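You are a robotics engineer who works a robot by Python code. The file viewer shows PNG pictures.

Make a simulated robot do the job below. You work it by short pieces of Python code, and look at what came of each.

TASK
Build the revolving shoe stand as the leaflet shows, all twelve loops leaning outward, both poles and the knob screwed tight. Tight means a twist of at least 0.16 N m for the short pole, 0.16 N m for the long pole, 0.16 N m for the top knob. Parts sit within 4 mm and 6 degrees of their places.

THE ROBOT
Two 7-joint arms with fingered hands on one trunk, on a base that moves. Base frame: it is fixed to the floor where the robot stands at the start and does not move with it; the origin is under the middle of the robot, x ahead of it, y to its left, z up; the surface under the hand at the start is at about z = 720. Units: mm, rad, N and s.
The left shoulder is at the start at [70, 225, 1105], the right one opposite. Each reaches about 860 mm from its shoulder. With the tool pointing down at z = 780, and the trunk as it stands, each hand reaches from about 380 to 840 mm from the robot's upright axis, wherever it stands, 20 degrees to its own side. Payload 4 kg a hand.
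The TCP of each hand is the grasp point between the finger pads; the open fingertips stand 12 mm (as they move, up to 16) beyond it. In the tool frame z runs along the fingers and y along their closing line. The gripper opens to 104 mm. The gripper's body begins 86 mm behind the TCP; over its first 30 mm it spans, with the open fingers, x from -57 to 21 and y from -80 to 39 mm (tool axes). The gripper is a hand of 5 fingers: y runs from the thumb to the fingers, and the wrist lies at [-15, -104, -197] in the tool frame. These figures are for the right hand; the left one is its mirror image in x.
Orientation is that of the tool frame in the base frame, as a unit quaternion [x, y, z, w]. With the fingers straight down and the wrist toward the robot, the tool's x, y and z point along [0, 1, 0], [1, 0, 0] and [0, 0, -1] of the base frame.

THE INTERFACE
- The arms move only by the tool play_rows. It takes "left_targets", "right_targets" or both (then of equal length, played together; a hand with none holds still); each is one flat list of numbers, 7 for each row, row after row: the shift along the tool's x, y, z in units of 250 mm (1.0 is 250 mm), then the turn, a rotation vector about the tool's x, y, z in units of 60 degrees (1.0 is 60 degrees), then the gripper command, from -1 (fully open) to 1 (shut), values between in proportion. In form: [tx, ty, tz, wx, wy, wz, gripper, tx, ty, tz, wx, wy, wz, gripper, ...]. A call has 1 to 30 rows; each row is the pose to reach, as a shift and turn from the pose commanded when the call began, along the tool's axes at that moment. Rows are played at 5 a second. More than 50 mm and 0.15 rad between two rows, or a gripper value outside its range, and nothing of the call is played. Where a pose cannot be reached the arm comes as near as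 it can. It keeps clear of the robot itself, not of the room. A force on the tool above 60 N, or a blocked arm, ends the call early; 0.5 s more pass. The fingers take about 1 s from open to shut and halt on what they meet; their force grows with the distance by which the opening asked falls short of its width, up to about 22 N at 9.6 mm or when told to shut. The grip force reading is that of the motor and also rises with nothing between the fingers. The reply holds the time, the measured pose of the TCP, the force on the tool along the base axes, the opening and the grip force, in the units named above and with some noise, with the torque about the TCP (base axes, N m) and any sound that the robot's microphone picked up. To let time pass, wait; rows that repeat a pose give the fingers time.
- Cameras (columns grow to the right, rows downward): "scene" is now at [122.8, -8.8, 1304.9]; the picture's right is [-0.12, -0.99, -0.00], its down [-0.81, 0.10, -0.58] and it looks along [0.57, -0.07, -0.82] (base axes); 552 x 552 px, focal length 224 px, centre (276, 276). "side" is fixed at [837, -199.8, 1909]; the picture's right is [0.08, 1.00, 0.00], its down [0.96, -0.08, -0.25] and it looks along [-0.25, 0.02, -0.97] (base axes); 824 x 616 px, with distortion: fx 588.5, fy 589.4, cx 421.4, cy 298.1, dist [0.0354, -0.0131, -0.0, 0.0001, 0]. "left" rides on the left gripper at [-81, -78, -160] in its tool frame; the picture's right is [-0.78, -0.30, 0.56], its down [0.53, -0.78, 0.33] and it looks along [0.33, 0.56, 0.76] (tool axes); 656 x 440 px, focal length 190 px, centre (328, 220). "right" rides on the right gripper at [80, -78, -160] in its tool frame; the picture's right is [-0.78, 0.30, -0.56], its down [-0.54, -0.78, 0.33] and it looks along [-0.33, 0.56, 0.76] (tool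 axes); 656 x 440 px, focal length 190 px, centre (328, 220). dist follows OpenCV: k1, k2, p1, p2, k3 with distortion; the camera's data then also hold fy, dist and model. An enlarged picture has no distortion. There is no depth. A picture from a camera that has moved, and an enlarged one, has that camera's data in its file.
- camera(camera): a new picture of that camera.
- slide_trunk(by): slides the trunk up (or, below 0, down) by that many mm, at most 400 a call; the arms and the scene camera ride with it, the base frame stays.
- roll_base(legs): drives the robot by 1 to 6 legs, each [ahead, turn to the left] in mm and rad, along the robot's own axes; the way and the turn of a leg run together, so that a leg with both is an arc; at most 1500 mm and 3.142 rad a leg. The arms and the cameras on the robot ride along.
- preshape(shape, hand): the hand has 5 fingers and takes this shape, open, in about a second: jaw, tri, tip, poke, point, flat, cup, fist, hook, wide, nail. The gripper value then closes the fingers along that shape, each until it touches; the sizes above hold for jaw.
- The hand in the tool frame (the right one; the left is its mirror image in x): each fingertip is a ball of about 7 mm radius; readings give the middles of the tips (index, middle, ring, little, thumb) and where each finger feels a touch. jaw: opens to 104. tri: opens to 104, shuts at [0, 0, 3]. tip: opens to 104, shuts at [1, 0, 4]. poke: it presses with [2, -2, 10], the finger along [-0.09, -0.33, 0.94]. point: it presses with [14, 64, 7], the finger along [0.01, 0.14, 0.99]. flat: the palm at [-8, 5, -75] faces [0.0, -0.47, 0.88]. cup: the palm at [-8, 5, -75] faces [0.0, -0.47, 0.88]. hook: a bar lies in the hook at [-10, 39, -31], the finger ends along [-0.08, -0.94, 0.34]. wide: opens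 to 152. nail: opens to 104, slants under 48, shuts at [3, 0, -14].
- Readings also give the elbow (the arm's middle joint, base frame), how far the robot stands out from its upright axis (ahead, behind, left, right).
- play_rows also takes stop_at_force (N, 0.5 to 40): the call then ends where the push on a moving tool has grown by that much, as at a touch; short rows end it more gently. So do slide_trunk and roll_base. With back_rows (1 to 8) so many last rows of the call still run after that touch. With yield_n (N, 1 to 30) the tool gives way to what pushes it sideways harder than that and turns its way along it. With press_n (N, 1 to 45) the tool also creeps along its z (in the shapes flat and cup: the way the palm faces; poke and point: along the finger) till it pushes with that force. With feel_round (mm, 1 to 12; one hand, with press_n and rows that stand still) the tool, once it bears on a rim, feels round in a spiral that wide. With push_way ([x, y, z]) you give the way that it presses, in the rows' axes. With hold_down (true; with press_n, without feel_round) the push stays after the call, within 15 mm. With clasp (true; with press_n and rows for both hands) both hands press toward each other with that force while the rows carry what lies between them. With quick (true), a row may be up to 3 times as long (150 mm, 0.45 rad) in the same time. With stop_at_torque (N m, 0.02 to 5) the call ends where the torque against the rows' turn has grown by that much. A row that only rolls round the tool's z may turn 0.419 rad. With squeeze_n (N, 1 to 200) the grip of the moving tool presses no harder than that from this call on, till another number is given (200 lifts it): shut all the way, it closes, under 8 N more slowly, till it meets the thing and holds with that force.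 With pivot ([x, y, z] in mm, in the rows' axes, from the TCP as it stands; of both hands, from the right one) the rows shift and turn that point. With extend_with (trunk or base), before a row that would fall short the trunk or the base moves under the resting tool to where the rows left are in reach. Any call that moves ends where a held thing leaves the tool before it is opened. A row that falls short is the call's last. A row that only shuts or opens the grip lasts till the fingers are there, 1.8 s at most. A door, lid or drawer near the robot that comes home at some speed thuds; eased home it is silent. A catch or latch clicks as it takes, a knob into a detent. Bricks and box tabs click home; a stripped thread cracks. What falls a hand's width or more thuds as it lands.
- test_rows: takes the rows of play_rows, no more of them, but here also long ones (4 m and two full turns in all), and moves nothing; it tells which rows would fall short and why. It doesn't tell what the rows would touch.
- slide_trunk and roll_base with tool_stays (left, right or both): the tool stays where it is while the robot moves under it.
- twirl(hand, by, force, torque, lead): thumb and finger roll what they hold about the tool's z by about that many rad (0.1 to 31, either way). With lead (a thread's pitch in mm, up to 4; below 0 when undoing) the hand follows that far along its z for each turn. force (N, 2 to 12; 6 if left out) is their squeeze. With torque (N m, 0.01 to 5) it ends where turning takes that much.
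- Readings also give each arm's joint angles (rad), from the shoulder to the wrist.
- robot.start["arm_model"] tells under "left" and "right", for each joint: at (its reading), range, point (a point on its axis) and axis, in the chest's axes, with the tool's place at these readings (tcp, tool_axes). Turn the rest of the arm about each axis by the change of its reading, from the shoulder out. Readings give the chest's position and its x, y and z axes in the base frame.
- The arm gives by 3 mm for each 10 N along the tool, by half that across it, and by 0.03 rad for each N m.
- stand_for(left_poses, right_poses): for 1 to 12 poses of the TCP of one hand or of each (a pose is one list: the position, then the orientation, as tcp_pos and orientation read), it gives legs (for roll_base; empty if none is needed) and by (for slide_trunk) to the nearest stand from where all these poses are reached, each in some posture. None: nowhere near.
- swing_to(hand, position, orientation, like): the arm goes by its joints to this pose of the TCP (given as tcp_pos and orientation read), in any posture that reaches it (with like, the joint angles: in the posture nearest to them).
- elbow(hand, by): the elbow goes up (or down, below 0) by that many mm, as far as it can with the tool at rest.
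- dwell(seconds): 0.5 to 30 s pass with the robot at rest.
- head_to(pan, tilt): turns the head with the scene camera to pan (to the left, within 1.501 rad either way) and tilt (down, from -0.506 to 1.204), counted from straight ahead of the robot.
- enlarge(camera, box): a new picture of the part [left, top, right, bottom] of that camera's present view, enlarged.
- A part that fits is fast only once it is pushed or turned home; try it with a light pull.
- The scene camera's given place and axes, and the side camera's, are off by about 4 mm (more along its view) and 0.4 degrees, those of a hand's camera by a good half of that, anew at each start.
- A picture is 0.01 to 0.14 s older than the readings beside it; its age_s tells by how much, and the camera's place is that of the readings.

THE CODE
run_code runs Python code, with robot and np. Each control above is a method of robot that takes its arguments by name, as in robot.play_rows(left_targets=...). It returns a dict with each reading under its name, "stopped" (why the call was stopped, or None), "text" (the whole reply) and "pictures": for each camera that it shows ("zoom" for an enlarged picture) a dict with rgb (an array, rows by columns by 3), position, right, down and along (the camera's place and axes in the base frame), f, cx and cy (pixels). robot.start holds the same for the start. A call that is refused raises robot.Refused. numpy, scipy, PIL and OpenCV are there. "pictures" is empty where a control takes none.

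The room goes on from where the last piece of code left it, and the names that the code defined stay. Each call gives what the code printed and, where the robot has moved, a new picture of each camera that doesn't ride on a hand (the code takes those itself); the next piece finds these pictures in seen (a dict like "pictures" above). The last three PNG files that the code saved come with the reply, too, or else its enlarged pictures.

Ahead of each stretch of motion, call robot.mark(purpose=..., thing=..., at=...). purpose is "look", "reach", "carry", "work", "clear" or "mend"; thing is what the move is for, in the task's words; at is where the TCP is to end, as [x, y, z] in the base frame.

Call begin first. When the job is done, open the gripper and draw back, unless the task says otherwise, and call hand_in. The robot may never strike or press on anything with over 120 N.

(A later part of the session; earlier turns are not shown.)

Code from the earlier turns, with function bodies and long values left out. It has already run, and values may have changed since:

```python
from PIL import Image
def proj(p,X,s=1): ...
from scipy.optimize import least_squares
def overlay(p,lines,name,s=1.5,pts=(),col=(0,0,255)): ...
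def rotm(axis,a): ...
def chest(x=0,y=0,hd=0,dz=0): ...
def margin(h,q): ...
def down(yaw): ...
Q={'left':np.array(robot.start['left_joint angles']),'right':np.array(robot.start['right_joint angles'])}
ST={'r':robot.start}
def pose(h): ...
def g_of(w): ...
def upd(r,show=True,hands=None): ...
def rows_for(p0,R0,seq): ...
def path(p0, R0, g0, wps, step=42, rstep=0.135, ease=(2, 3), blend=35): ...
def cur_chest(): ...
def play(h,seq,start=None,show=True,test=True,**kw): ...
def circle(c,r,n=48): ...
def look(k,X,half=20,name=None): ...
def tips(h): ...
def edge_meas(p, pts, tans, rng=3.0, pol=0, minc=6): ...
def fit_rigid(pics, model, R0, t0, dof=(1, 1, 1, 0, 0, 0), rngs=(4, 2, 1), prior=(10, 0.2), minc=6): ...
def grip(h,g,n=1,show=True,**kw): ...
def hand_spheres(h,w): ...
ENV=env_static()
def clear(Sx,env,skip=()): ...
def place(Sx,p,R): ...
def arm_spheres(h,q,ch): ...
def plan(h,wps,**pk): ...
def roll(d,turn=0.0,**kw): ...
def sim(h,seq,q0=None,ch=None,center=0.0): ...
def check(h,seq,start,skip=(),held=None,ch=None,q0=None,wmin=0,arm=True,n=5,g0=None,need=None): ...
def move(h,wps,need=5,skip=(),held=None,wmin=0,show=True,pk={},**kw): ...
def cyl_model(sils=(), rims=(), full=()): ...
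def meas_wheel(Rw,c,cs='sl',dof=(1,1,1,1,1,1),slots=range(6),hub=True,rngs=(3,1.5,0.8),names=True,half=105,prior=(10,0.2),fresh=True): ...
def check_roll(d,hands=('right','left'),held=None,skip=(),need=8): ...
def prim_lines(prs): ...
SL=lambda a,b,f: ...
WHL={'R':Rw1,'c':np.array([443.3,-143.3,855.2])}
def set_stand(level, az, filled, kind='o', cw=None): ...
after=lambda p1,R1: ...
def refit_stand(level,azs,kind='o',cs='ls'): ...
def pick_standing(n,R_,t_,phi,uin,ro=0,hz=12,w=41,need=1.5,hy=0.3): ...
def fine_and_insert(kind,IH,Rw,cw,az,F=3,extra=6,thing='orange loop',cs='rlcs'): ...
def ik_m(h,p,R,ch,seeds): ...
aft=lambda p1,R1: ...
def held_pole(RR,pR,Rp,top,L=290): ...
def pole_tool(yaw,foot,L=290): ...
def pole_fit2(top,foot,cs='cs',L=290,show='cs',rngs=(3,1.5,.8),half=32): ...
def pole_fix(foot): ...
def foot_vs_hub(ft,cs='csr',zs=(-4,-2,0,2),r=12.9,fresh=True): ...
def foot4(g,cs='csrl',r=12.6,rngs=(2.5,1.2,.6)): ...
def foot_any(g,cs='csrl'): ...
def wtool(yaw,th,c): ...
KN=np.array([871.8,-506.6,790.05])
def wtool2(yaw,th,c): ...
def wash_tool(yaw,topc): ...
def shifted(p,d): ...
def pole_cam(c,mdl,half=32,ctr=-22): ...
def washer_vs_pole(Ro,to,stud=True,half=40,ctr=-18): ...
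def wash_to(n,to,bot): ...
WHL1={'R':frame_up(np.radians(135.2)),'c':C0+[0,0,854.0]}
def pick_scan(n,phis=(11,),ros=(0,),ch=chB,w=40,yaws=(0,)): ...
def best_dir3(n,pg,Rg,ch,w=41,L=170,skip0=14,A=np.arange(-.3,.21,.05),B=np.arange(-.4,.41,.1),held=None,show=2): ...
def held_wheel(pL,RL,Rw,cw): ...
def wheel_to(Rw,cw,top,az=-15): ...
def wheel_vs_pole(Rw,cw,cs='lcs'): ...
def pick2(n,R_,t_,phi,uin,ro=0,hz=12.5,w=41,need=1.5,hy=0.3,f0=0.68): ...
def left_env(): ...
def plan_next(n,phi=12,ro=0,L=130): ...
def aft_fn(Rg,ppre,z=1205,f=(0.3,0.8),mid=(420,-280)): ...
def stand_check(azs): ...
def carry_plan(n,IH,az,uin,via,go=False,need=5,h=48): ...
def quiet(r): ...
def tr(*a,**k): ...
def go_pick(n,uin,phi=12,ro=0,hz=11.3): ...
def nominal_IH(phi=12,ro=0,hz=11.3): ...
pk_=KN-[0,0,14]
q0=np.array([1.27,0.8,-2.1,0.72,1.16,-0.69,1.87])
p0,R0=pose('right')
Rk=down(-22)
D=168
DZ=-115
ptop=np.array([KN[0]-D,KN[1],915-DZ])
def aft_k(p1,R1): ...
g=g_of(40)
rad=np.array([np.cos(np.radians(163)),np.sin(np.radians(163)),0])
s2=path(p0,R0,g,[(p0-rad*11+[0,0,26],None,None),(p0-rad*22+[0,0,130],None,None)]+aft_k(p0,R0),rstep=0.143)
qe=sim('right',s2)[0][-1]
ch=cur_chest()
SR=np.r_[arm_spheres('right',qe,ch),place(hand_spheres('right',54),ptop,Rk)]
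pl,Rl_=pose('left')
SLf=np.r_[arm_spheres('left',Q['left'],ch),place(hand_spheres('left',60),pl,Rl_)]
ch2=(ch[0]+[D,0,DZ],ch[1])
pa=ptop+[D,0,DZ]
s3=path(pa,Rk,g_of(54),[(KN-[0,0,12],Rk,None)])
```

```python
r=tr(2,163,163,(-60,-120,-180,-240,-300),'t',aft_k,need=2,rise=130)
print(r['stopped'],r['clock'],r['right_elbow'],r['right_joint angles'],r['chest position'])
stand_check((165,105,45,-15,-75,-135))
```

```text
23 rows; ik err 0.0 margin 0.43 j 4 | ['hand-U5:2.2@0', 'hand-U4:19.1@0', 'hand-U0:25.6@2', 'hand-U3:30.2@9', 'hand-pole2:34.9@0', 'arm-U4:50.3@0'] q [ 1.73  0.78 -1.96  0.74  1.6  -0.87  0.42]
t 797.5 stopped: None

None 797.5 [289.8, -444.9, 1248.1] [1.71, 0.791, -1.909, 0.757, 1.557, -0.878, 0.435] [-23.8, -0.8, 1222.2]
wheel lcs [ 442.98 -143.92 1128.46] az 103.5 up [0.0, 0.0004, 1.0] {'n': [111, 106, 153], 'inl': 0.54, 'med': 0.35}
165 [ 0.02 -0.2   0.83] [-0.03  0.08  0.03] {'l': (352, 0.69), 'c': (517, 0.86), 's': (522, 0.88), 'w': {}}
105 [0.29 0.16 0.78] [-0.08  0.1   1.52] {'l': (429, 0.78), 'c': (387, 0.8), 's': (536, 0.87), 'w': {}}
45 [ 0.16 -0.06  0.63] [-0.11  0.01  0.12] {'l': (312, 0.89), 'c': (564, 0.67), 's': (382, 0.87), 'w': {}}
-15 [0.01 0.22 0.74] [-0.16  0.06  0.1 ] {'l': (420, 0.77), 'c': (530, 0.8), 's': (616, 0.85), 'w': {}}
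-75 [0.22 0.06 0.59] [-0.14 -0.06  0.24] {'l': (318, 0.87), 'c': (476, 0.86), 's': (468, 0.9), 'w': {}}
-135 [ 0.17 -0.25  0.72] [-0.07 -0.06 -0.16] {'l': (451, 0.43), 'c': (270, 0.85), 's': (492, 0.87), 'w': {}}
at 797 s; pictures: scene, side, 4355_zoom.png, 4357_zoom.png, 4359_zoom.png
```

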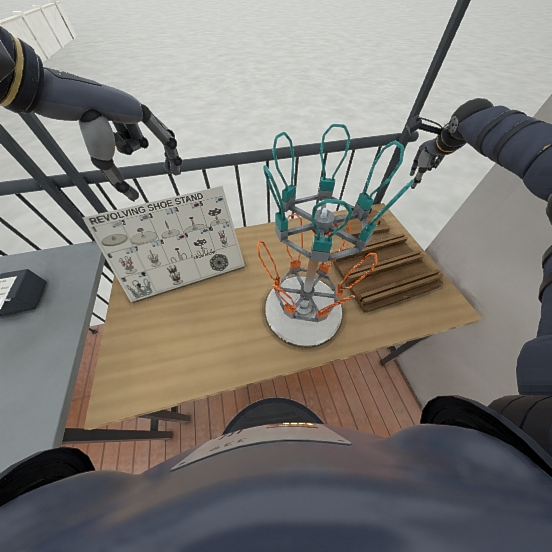

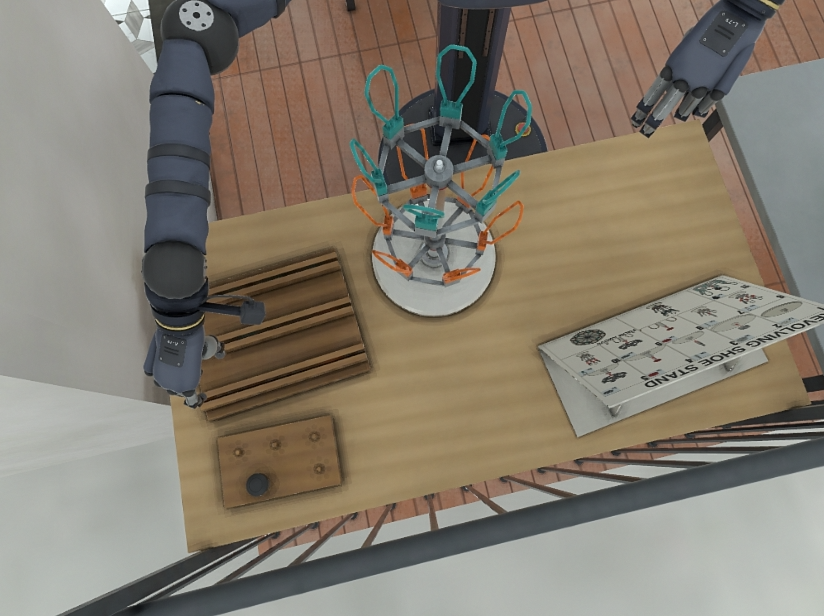

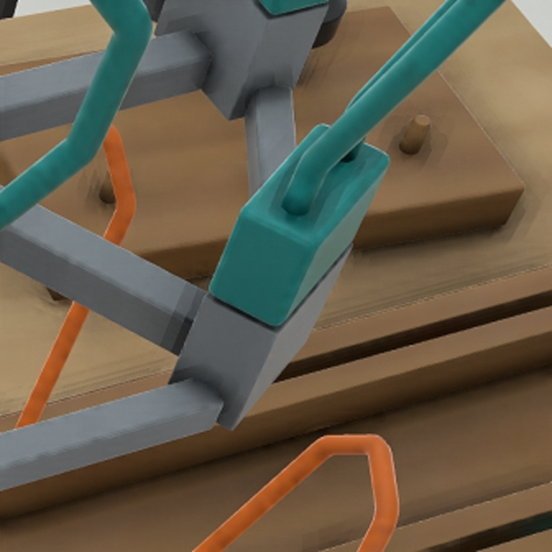

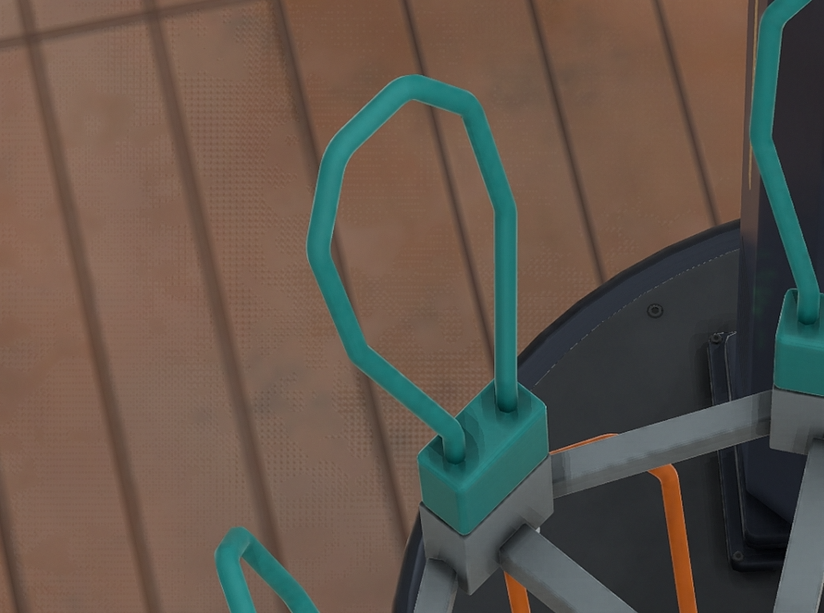

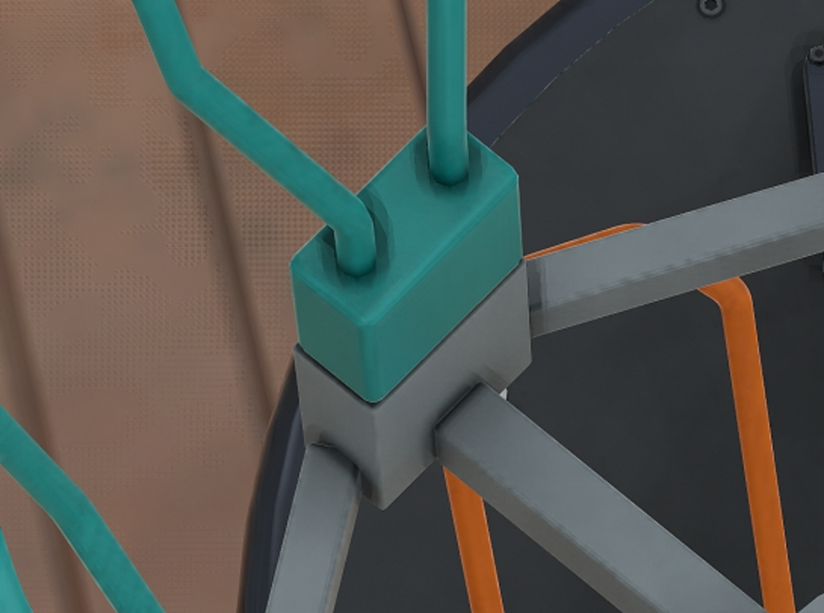

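```python
WHL2=dict(WHL)
R1_,c1_=meas_wheel(WHL1['R'],WHL1['c'],'lcs',names=False,rngs=(5,3,1.5,.8),prior=(1.5,.08))
print(WHL1['c'],WHL1['R'][:,2])
WHL.update(R=R1_,c=c1_); 
try: refit_stand(1,(135,75,15,-45,-105,-165),'o','lcs')
finally: WHL1=dict(WHL); WHL.update(WHL2)
p=look('c',np.array([443,-144,930.]),150,'a.png'); p=look('l',np.array([443,-144,900.]),150,'b.png')
```

```text
wheel lcs [ 442.58 -144.14  855.48] az 135.26 up [-0.0024, 0.0229, 0.9997] {'n': [116, 112, 121], 'inl': 0.46, 'med': 0.48}
[ 442.9 -143.8  854. ] [0. 0. 1.]
135 [0.4  0.4  0.19] [-0.34 -0.69 -0.06] {'l': (342, 0.75), 'c': (314, 0.69), 's': (407, 0.75), 'w': {}}
75 [0.33 0.65 0.15] [-0.21  0.48  0.14] {'l': (331, 0.64), 'c': (492, 0.78), 's': (559, 0.87), 'w': {}}
15 [-0.01  0.62 -0.66] [-1.38  1.5   0.05] {'l': (407, 0.84), 'c': (350, 0.85), 's': (417, 0.73), 'w': {}}
-45 [-0.12  0.25 -1.42] [-2.47  0.73 -0.01] {'l': (129, 0.37), 'c': (253, 0.71), 's': (452, 0.78), 'w': {}}
-105 [-0.29 -0.06 -1.32] [-2.63 -0.53 -0.09] {'l': (245, 0.71), 'c': (412, 0.68), 's': (507, 0.82), 'w': {}}
-165 [ 0.13 -0.26  0.16] [-1.05 -1.39 -0.59] {'l': (412, 0.67), 'c': (367, 0.11), 's': (315, 0.75), 'w': {}}
at 797 s; pictures: a.png, b.png
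```

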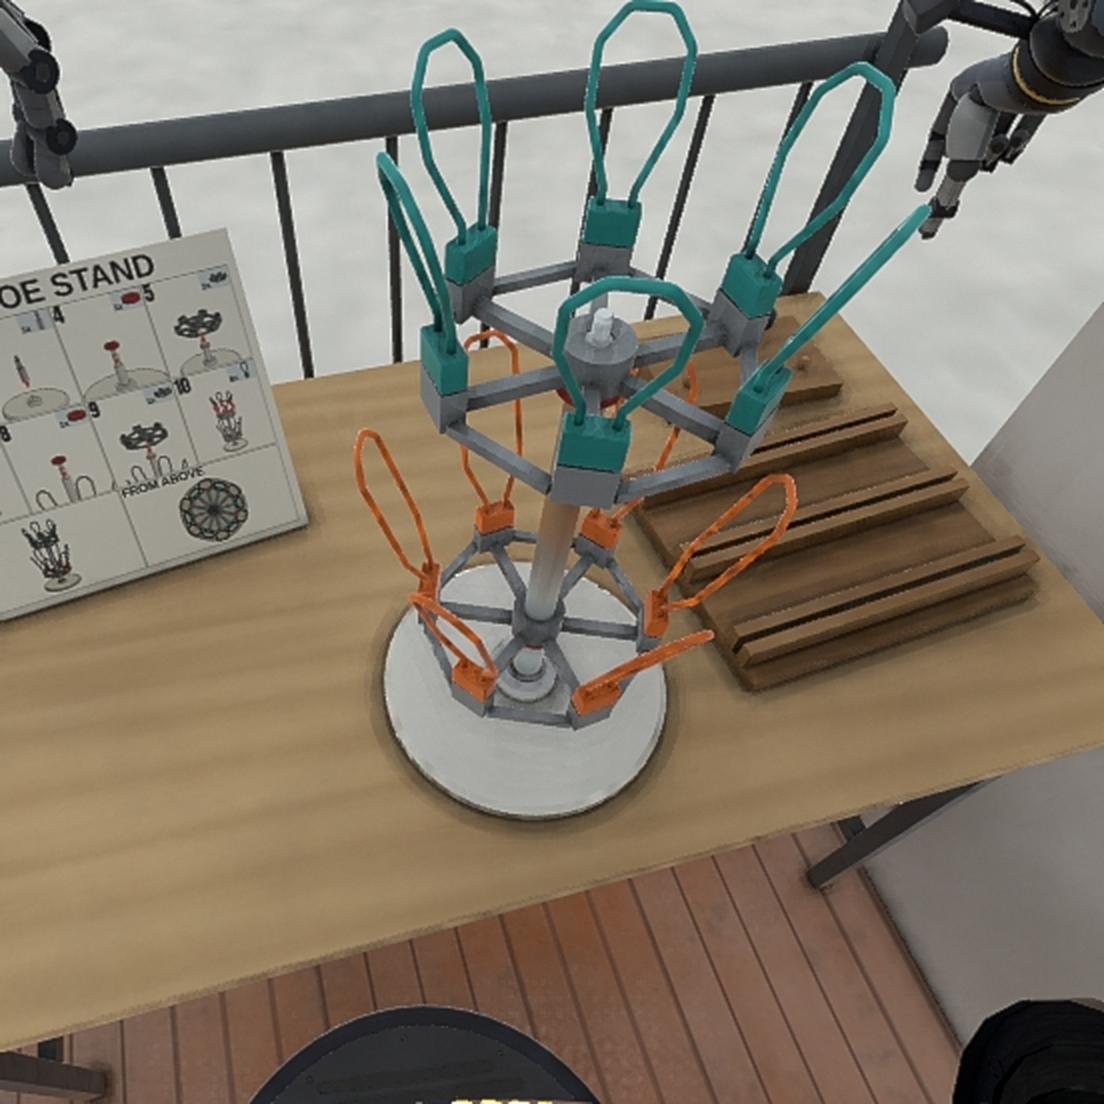

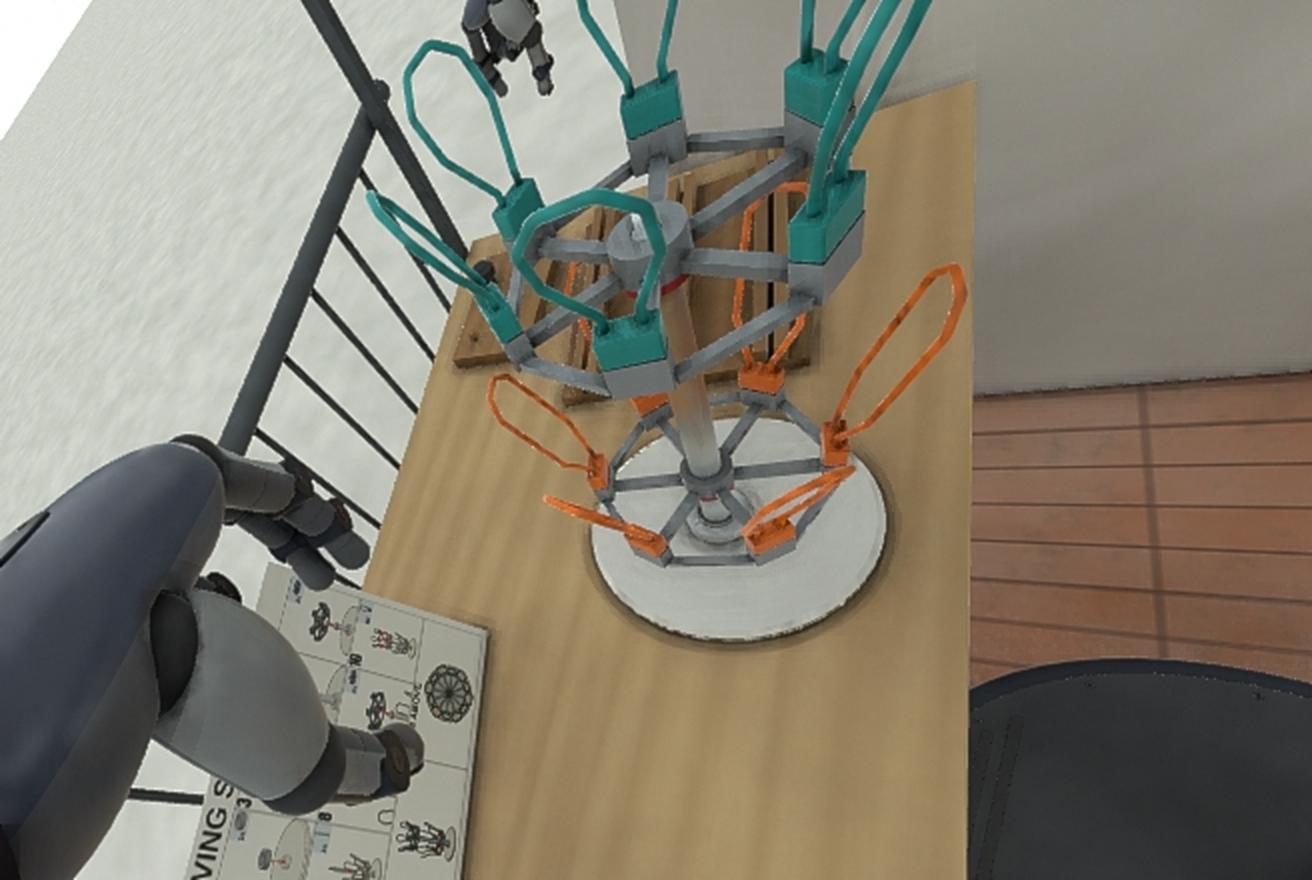

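```python
WHL1=dict(R=rotm([0,0,1],np.arctan2(R1_[1,0],R1_[0,0])),c=np.array([442.9,-143.8,854.5]))
ENV.pop('leftarm',None)
robot.mark(purpose='reach',thing='top knob',at=(KN-[0,0,12]).tolist())
r=upd(robot.slide_trunk(by=-115),False); print(r['stopped'],r['chest position'],r['right_tcp_pos'])
check_roll(168,need=25)
r=roll(168); print(r['right_tcp_pos'],r['right_elbow'],r['left_tcp_pos'],r['right_contact_force'])
```

```text
None [-24.0, 0.1, 1105.3] [701.8, -506.3, 915.0]
roll check [('right', (58.3, 'wheel2', np.float64(1.0))), ('left', (139.7, 'U1', np.float64(0.0)))]
rolled None [144.7, -1.1, 0.007] [144.0, 1.0, 1106.6]
[870.7, -505.9, 914.2] [463.2, -439.2, 1138.7] [597.9, 140.9, 1118.1] [-0.6, 0.6, 0.3]
at 801 s; pictures: scene, side
```

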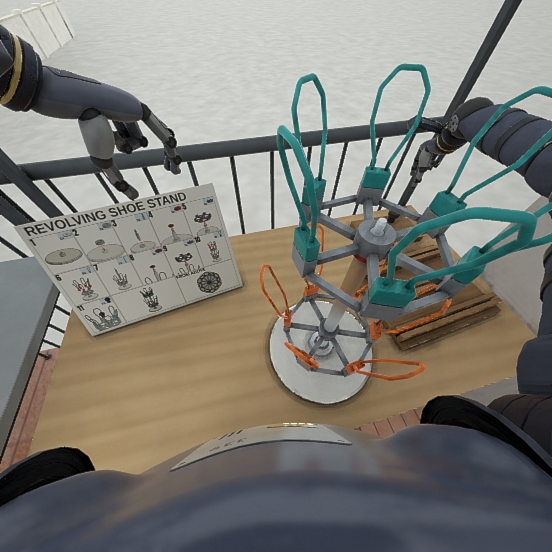

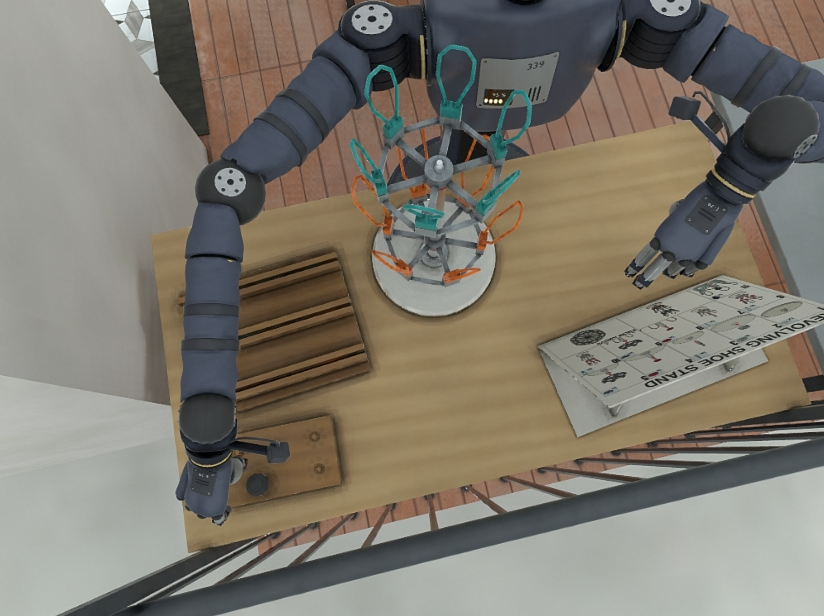

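```python
P=[look(k,KN-[0,0,20],38) for k in 'rlc']
for p,n in zip(P,'abc'):
    overlay(p,circle(KN,12)+circle(KN-[0,0,7],20)+circle(KN-[0,0,22],20)+circle(KN-[0,0,48.4],11),n+'.png',s=1.3)
```

```text
at 801 s; pictures: a.png, b.png, c.png
```

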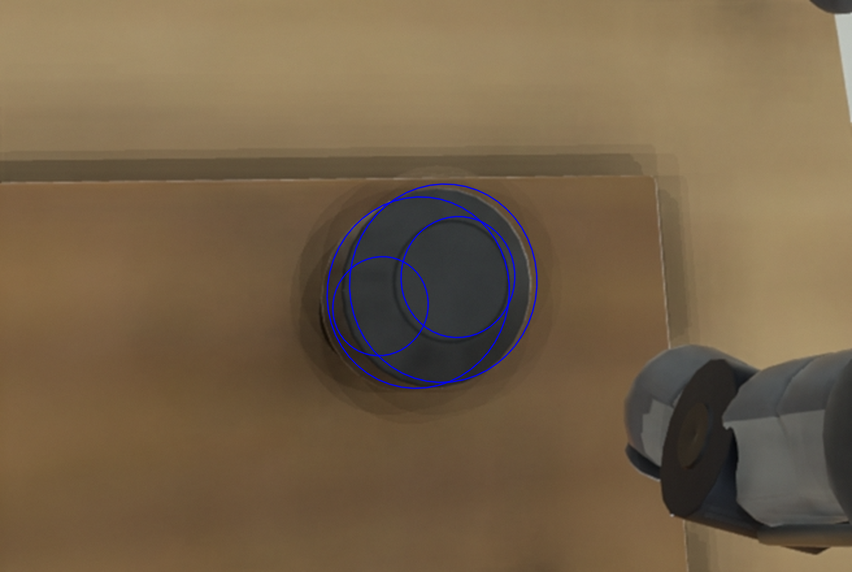

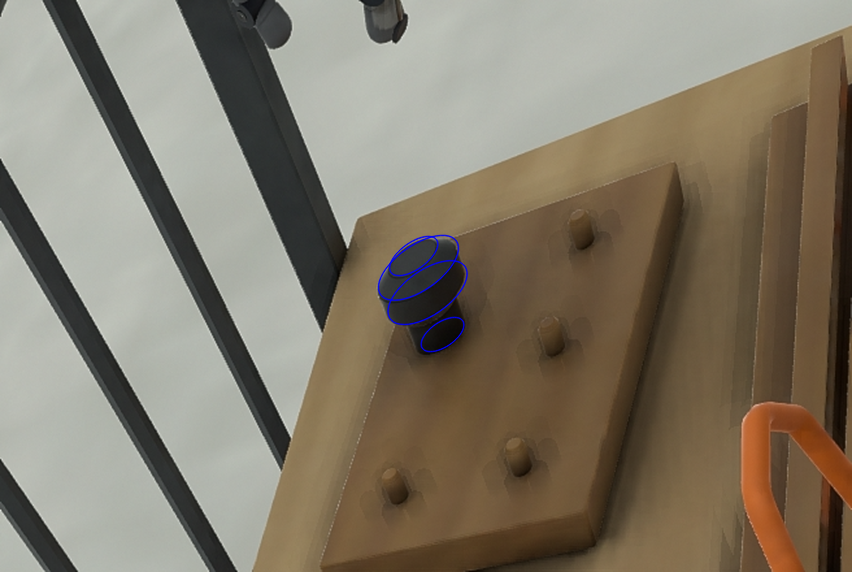

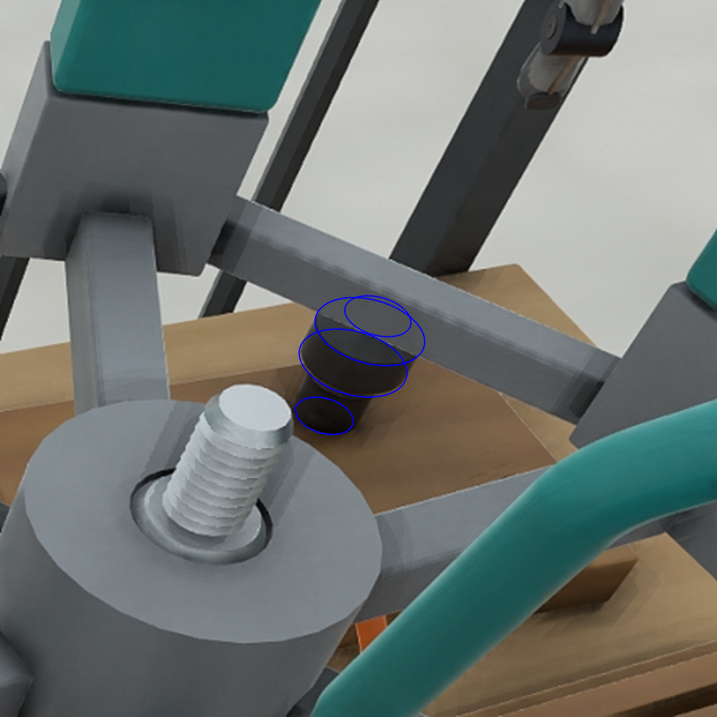

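```python
P={k:look(k,KN-[0,0,24],12) for k in 'rlcs'}
for k,n in zip('lc','ab'):
    p=P[k]; im=p['rgb'].astype(float); im=(np.clip(im/255*2.2,0,1)**0.7*255).astype(np.uint8)
    c=proj(p,KN-[0,0,24]); print(c,p['rgb'].shape,p['f'])
    x0,y0=int(c[0]-110),int(c[1]-110); Image.fromarray(im[max(y0,0):y0+220,max(x0,0):x0+220]).resize((880,880),Image.BICUBIC).save(n+'.png')
```

```text
[331.76 225.17] (440, 656, 3) 3038.1
[278.3  273.34] (552, 552, 3) 3583.9
at 801 s; pictures: a.png, b.png
```

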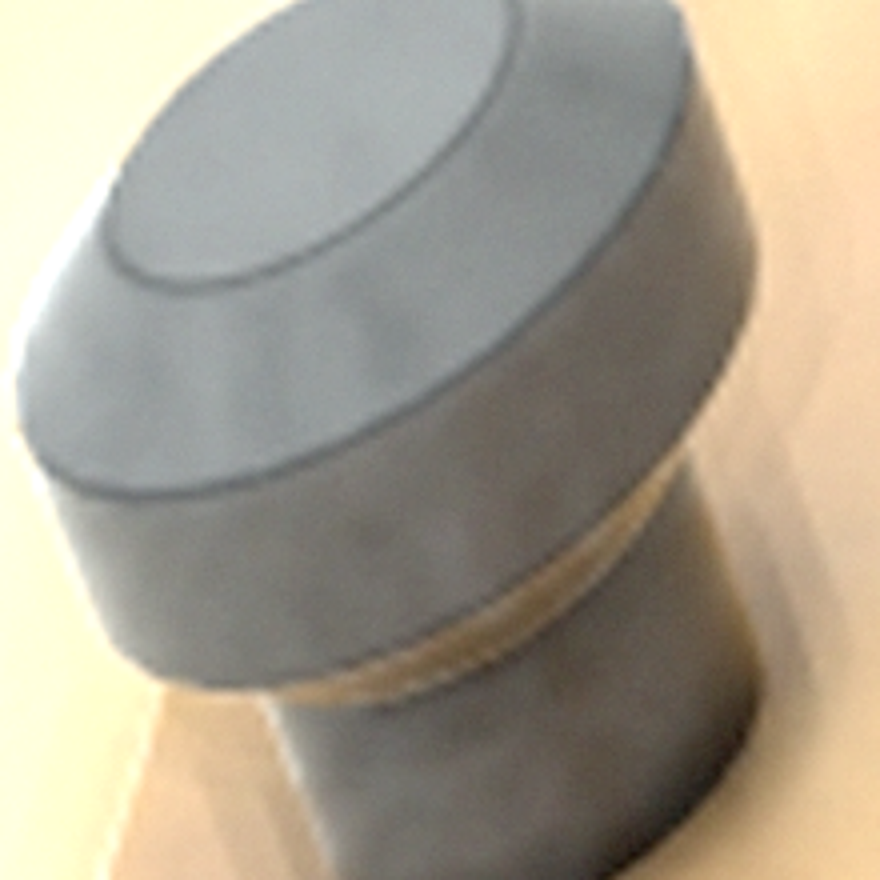

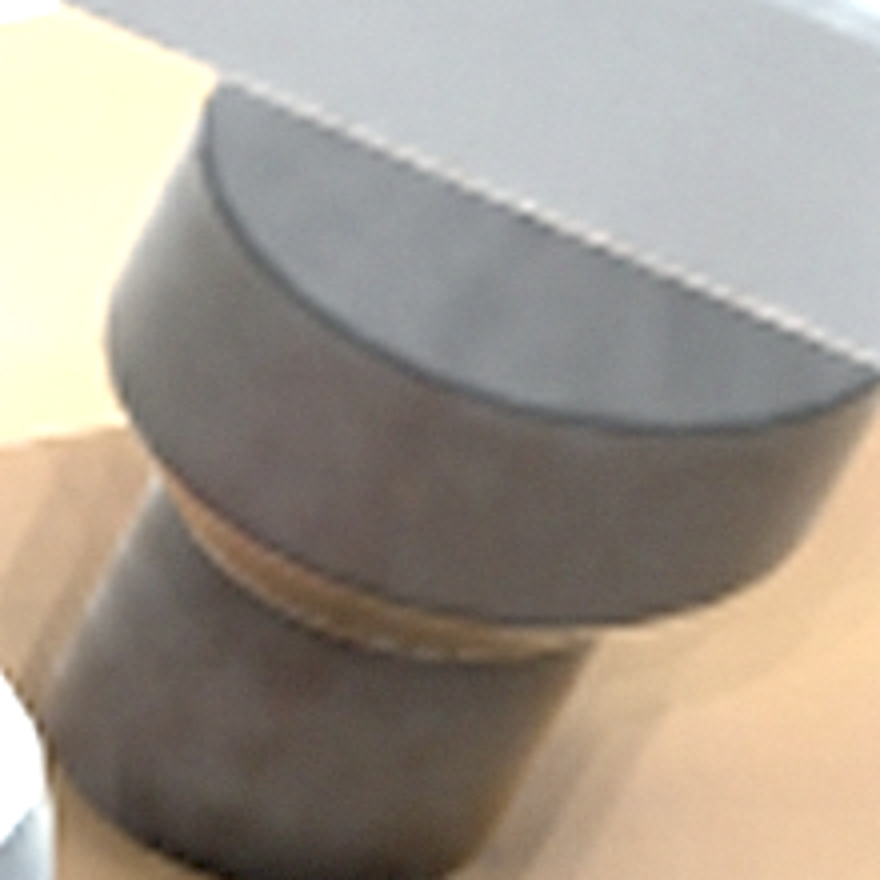

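```python
P={k:look(k,KN-[0,0,24],14) for k in 'rlcs'}
def knob_model(s,parts=None):
    rt,z1,z2,z3,rs,zb,rc=s
    return cyl_model(sils=((rc,z1-1.5,z2+1.5),(rs,z3-7,zb+2)),rims=((rc,z1),(rc,z2),(rs,zb)),full=((rt,0),))
def fit_shape(P,s0,t0):
    ks=list(P); x=np.r_[s0,np.zeros(3*len(ks))]
    for rng in (3,2,1,.7):
        M=[]
        for i,k in enumerate(ks):
            L,T=knob_model(x[:7])(P[k],np.eye(3),t0); t=t0+x[7+3*i:10+3*i]
            m=edge_meas(P[k],L+t,T,rng,minc=3)
            if k in 'rs': m=[a for a in m if L[a[0]][2]>x[2]-1]
            M.append((i,k,[a[0] for a in m],np.array([a[1] for a in m]),np.array([a[2] for a in m]),np.array([a[3] for a in m])))
        n0={k:len(knob_model(x[:7])(P[k],np.eye(3),t0)[0]) for k in ks}; xs=x[:7].copy()
        def f(x):
            o=[]
            for i,k,idx,uv,nv,ppm in M:
                L0=knob_model(xs)(P[k],np.eye(3),t0)[0]; L=knob_model(x[:7])(P[k],np.eye(3),t0)[0]
                if len(L)!=len(L0): L=L0
                o.append(((proj(P[k],L[idx]+t0+x[7+3*i:10+3*i])-uv)*nv).sum(1)/ppm/0.2)
            return np.concatenate(o+[x[7:]/3,(x[:7]-s0)/3])
        s=least_squares(f,x,loss='cauchy'); x=s.x
    print(x[:7].round(2),{k:x[7+3*i:10+3*i].round(2).tolist() for i,k in enumerate(ks)},np.median(np.abs(s.fun))*.2); return x
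x=fit_shape(P,np.array([12,-7,-20,-26,13.7,-48,20.]),KN)
KS=x[:7]
def knob_lines(R,t,s=None):
    rt,z1,z2,z3,rs,zb,rc=KS if s is None else s; L=[]
    for r_,z in ((rt,0),(rc,z1),(rc,z2),(rs,zb)): L+=[(R@a+t,R@b+t) for a,b in circle([0,0,z],r_)]
    return L
for i,k in enumerate('rlc'): overlay(P[k],knob_lines(np.eye(3),KN+x[7+3*i:10+3*i]),'abc'[i]+'.png',s=1.2)
```

```text
[ 11.76  -7.02 -21.59 -26.    12.69 -47.76  19.78] {'r': [-1.45, 2.66, 4.47], 'l': [1.18, -0.45, -1.16], 'c': [1.18, -0.95, -0.47], 's': [0.32, 0.67, 2.95]} 0.09760689640887074
at 801 s; pictures: a.png, b.png, c.png
```

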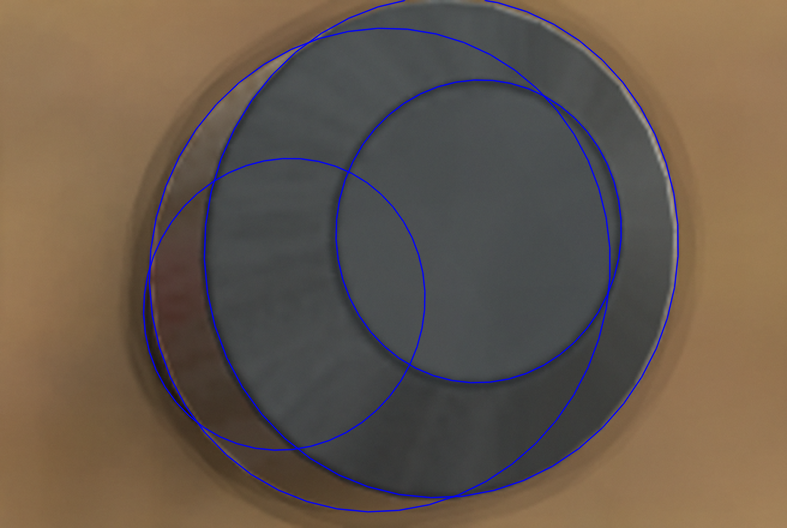

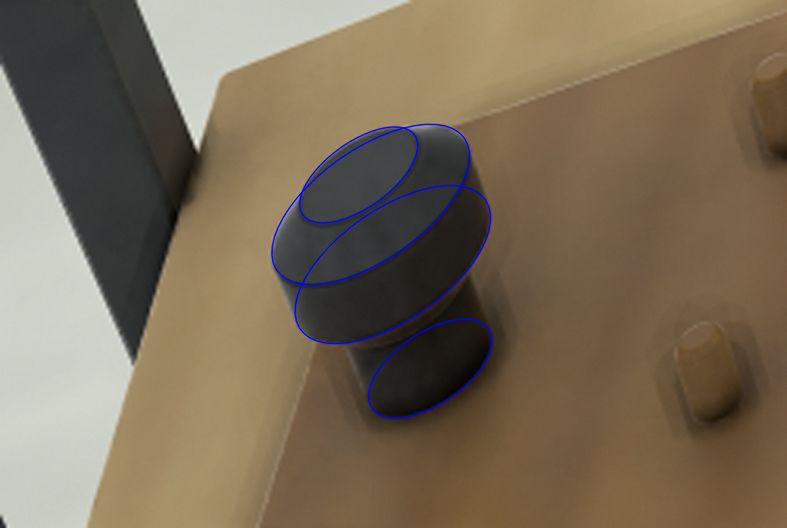

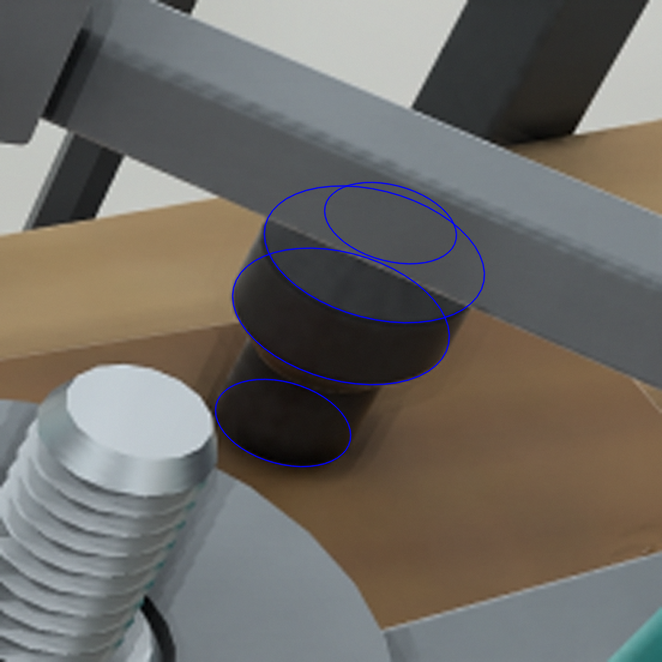

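```python
KS=np.array([11.9,-7,-21.6,-28,12.9,-48,20.]); KM=knob_model(KS)
KMtop=cyl_model(sils=(),rims=((20,-21.6),),full=((11.9,0),(20,-7)))
def kmodel(p,R,t):
    c=R.T@(p['position']-t); el=np.degrees(np.arctan2(c[2],np.hypot(c[0],c[1])))
    return KMtop(p,R,t) if el>52 else KM(p,R,t)
t0=np.array([872,-506,789.6])
for k in 'rlcs':
    R_,t_,q=fit_rigid([P[k]],kmodel,np.eye(3),t0,dof=(1,1,0,0,0,0),rngs=(3,1.5,.8),minc=3); print(k,t_,q)
    if k=='r': KN=t_
R_,t_,q=fit_rigid(list(P.values()),kmodel,np.eye(3),t0,rngs=(3,1.5,.8),minc=3); print('all',t_,q)
ENV['knob']=[('cyl',KN,20,KN[2]-25,KN[2]),('cyl',KN,13,742,KN[2]-25)]
print(tips('right'),pose('right'))
p0,R0=pose('right'); Rk=down(-22)
mid=(tips('right')[[0,4]].mean(0)-p0)@R0; print('mid',mid)
seq,s0=plan('right',[(KN-[0,0,11],Rk,None)]); check('right',seq,s0,skip=('knob',),n=6)
print(robot.test_rows(right_targets=rows_for(*s0,seq))['text'])
```

```text
r [ 871.13 -505.53  789.6 ] {'n': [71], 'inl': 0.9, 'med': 0.16}
l [ 872.68 -506.41  789.6 ] {'n': [104], 'inl': 0.83, 'med': 0.14}
c [ 873.31 -507.71  789.6 ] {'n': [76], 'inl': 0.8, 'med': 0.14}
s [ 872.24 -507.    789.6 ] {'n': [76], 'inl': 0.93, 'med': 0.18}
all [ 872.5  -506.75  789.6 ] {'n': [35, 102, 71, 74], 'inl': 0.6, 'med': 0.29}
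[[ 901.1  -517.74  910.27]
 [ 863.5  -511.4   961.59]
 [ 853.73 -525.15  970.37]
 [ 848.72 -536.19  976.65]
 [ 838.19 -492.48  912.21]] (array([ 870.01, -505.32,  914.59]), array([[ 0.38,  0.93, -0.  ],
       [ 0.93, -0.38,  0.  ],
       [ 0.  , -0.  , -1.  ]]))
mid [ 0.05 -0.4   3.35]
6 rows; ik err 0.0 margin 0.55 j 4 | ['hand-board:26.4@5', 'hand-pegs:30.2@5', 'arm-S4:34.2@5', 'arm-wheel2:47.5@5', 'hand-table:49.1@5', 'arm-U5:53.7@5'] q [ 1.45  0.7  -1.94  0.59  1.66 -0.63  0.4 ]
every row is in reach
right fingertips at the last pose, as now bent (base frame): [[904.0, -518.0, 774.0], [866.0, -511.0, 825.0], [856.0, -526.0, 834.0], [851.0, -536.0, 840.0], [840.0, -492.0, 775.0]]
at 801 s; pictures: scene, side
```

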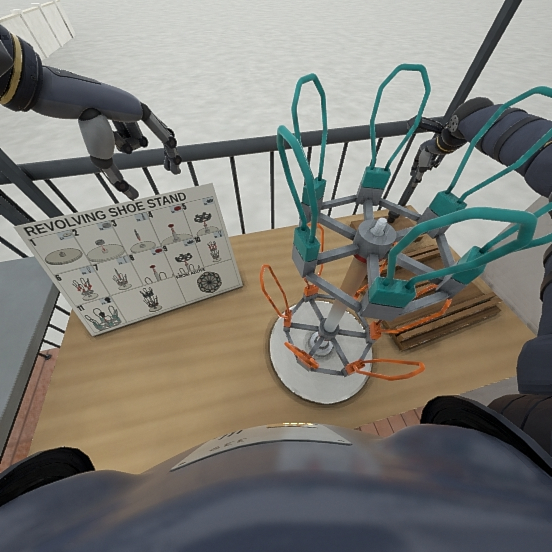

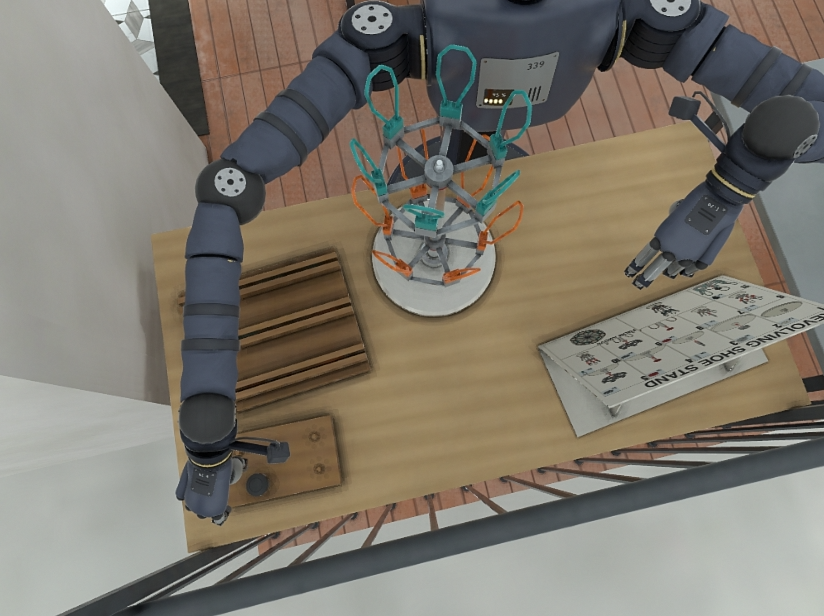

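```python
KN=np.array([871.5,-505.9,789.6])
r=move('right',[(KN+[0,0,22],Rk,None)],skip=('knob',),need=15,show=False,pk=dict(ease=(2,3)))
print(r['stopped'],r['right_tcp_pos'],r['right_elbow'],r['right_joint angles'],r['chest position'])
print('arm',clear(arm_spheres('right',Q['right'],cur_chest()),ENV,())[:3])
p=look('r',KN-[0,0,15],45); R_,t_,q=fit_rigid([p],kmodel,np.eye(3),KN,dof=(1,1,0,0,0,0),rngs=(3,1.5,.8),minc=3); print(t_,q)
overlay(p,knob_lines(R_,t_),'a.png',s=1.2)
pR,RR=pose('right'); print('tips',(tips('right')[[0,4]]-t_)@RR)
```

```text
6 rows; ik err 0.0 margin 0.59 j 3 | ['arm-S4:46.0@5', 'arm-wheel2:50.8@5', 'hand-pegs:52.8@5', 'arm-U5:55.9@5', 'hand-board:59.4@5'] q [ 1.53  0.74 -1.96  0.66  1.63 -0.68  0.43]
None [873.1, -507.6, 811.0] [472.5, -430.0, 1085.5] [1.51, 0.735, -1.904, 0.646, 1.595, -0.703, 0.419] [144.2, 0.2, 1106.2]
arm [(44.6, 'S4'), (51.1, 'wheel2'), (56.6, 'U5')]
[ 872.27 -505.84  789.6 ] {'n': [76], 'inl': 0.79, 'med': 0.18}
tips [[ -0.65  34.69 -16.76]
 [ -0.95 -33.11 -18.46]]
at 803 s; pictures: scene, side, a.png
```

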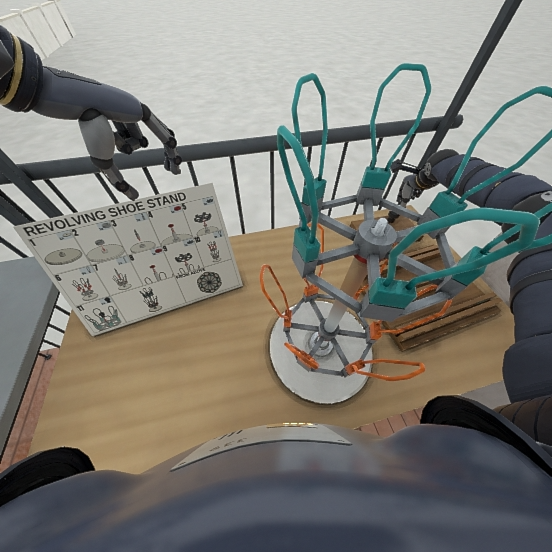

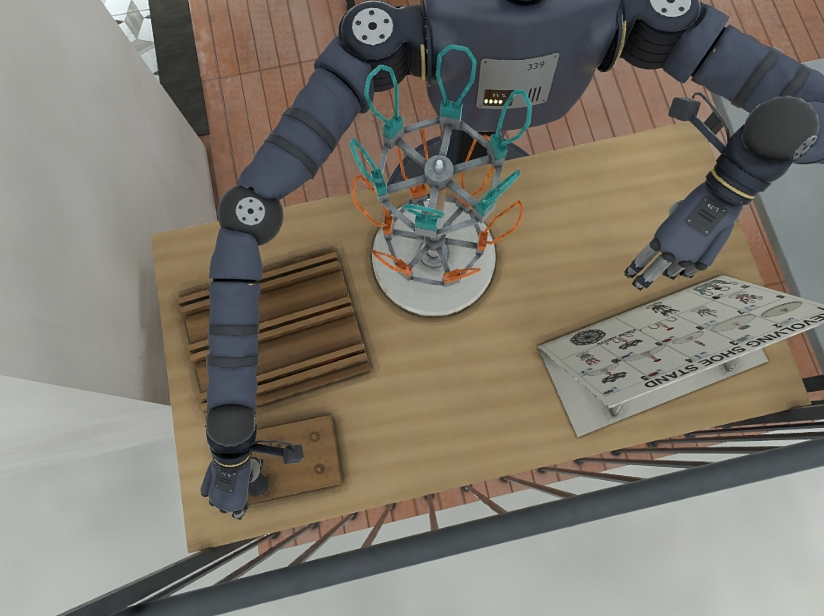

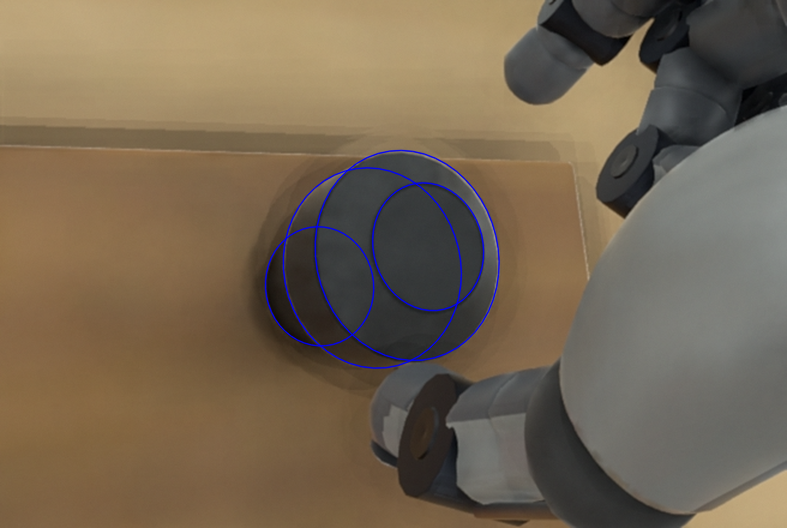

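```python
KN=np.array([872.3,-506.0,789.6]); pg=KN-Rk@[0.3,0.2,0]-[0,0,11.6]
r=move('right',[(pg,Rk,None)],skip=('knob',),need=15,show=False,pk=dict(step=16,ease=(1,2)))
print(r['stopped'],r['right_tcp_pos'],r['right_contact_force'],r.get('right_touch'))
p=look('r',KN-[0,0,15],55); R_,t_,q=fit_rigid([p],kmodel,np.eye(3),KN,dof=(1,1,0,0,0,0),rngs=(2,1.2,.8),minc=3); print(t_,q)
pR,RR=pose('right'); f=(tips('right')[[0,4]]-t_)@RR; print('tips',f)
m=f.mean(0)
if abs(m[0])<1.6 and abs(m[1])<2.5 and 12<m[2]<17.5:
    r=grip('right',1,squeeze_n=12,show=False); print(r['right_width'],r['right_finger_force'],r.get('right_touch'),r['right_contact_force'],r['right_fingertips'])
P={k:look(k,KN-[0,0,20],55 if k=='r' else 20) for k in 'rlcs'}
for k,n in zip('rl','ab'): overlay(P[k],knob_lines(np.eye(3),t_),n+'.png',s=1.2)
```

```text
4 rows; ik err 0.0 margin 0.55 j 4 | ['hand-board:25.8@3', 'hand-pegs:30.9@3', 'arm-S4:33.0@3', 'arm-wheel2:48.1@3', 'hand-table:48.5@3'] q [ 1.43  0.7  -1.89  0.58  1.62 -0.64  0.39]
None [871.3, -505.3, 779.1] [0.6, 0.0, -0.6] None
[ 871.35 -507.51  789.6 ] {'n': [98], 'inl': 0.78, 'med': 0.21}
tips [[  1.08  32.55  15.78]
 [  0.78 -35.25  14.08]]
34.0 12.2 [[-0.1, 19.3, 4.0], None, None, None, [0.1, -20.6, 3.8]] [-0.2, 0.0, -0.5] [[0.8, 22.6, 4.5], [-8.0, -3.9, -52.4], [-25.6, -6.9, -59.4], [-36.0, -7.1, -66.6], [0.1, -26.1, 2.7]]
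at 806 s; pictures: scene, side, a.png, b.png
```

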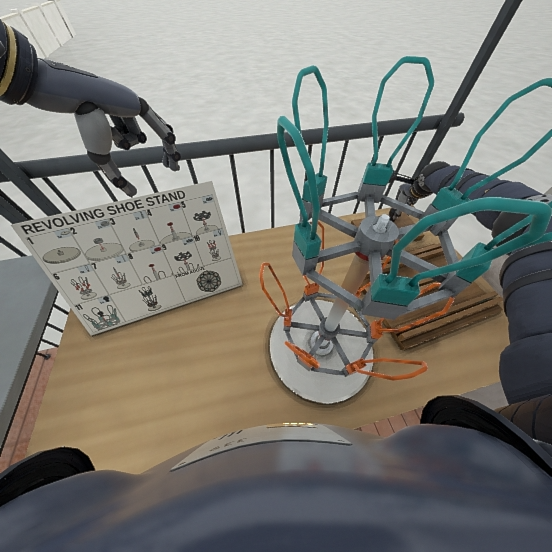

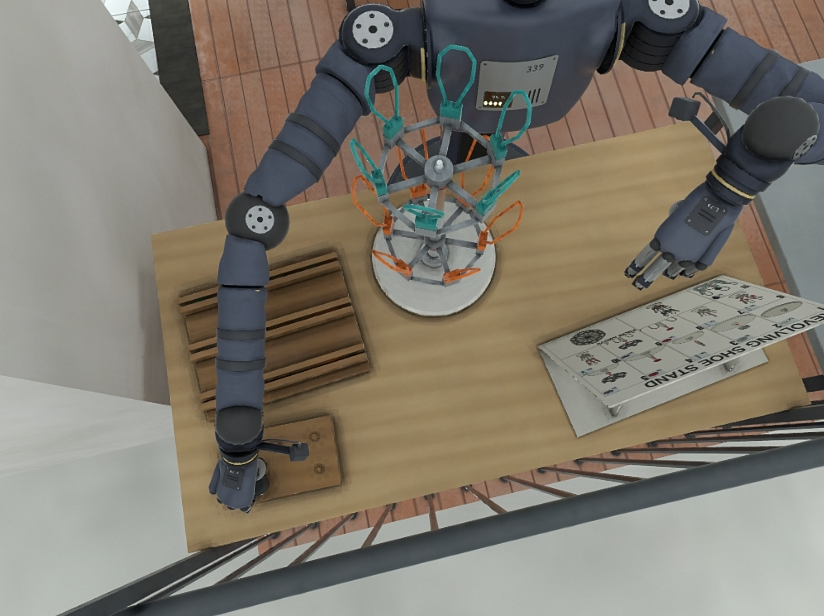

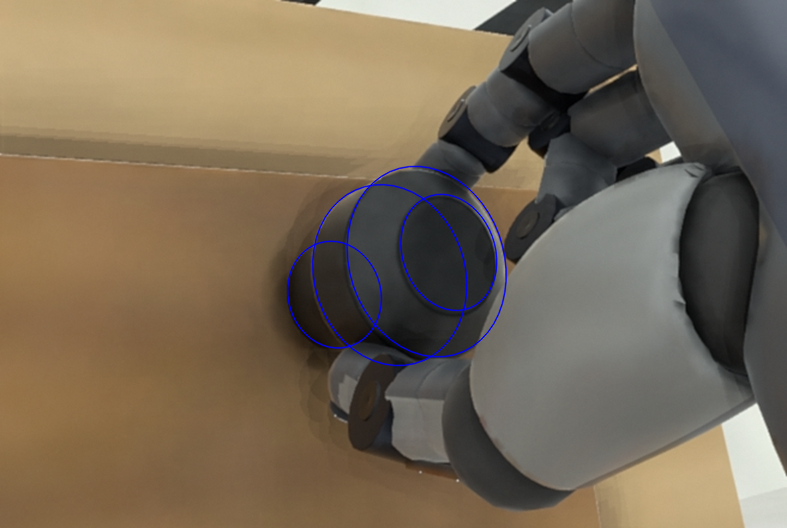

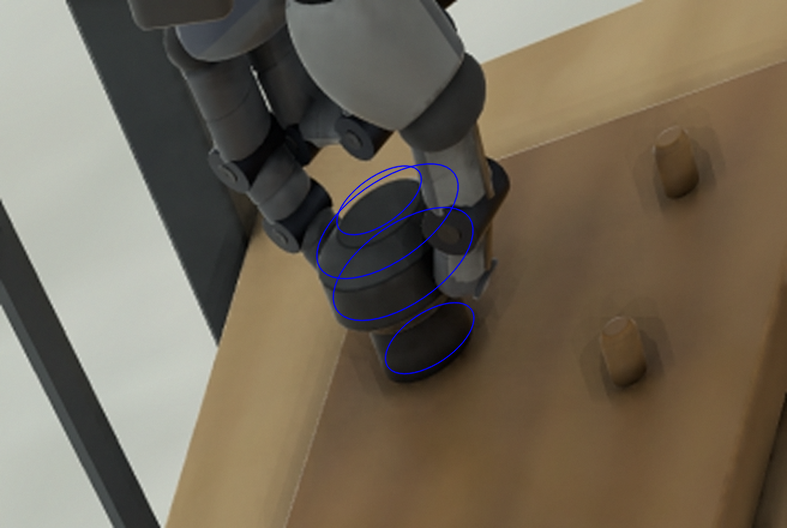

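```python
pR,RR=pose('right'); ENV.pop('knob',None)
HK=np.array([[0,-0.6,4,21],[0,-0.6,24,14],[0,-0.6,30,13.]])
robot.mark(purpose='carry',thing='top knob',at=[442.8,-143.6,1190.])
seq=[(pR+[0,0,h],RR,1) for h in (3,8,15,24,36,56,82,110,130,140)]
check('right',seq,(pR,RR),skip=('board','pegs','table'),held=HK,need=15)
r=play('right',seq,(pR,RR),show=False); print(r['stopped'],r['right_width'],r['right_contact_force'],r.get('right_touch'))
pR,RR=pose('right'); tk=pR+RR@[0,-0.6,-10.5]
P={k:look(k,tk-[0,0,20],55 if k=='r' else 22) for k in 'rlcs'}
for k,n in zip('rlc','abc'): overlay(P[k],knob_lines(np.eye(3),tk),n+'.png',s=1.2)
```

```text
10 rows; ik err 0.0 margin 0.55 j 3 | ['arm-S4:34.7@0', 'arm-wheel2:49.0@0', 'arm-S5:54.2@0', 'arm-U5:55.3@0', 'hand-rail:64.5@9'] q [ 1.76  0.79 -2.    0.76  1.62 -0.86  0.42]
None 34.0 [0.2, 0.3, -0.7] [[1.2, 18.8, 3.8], None, None, None, [1.9, -20.2, 2.9]]
at 808 s; pictures: scene, side, a.png, b.png, c.png
```

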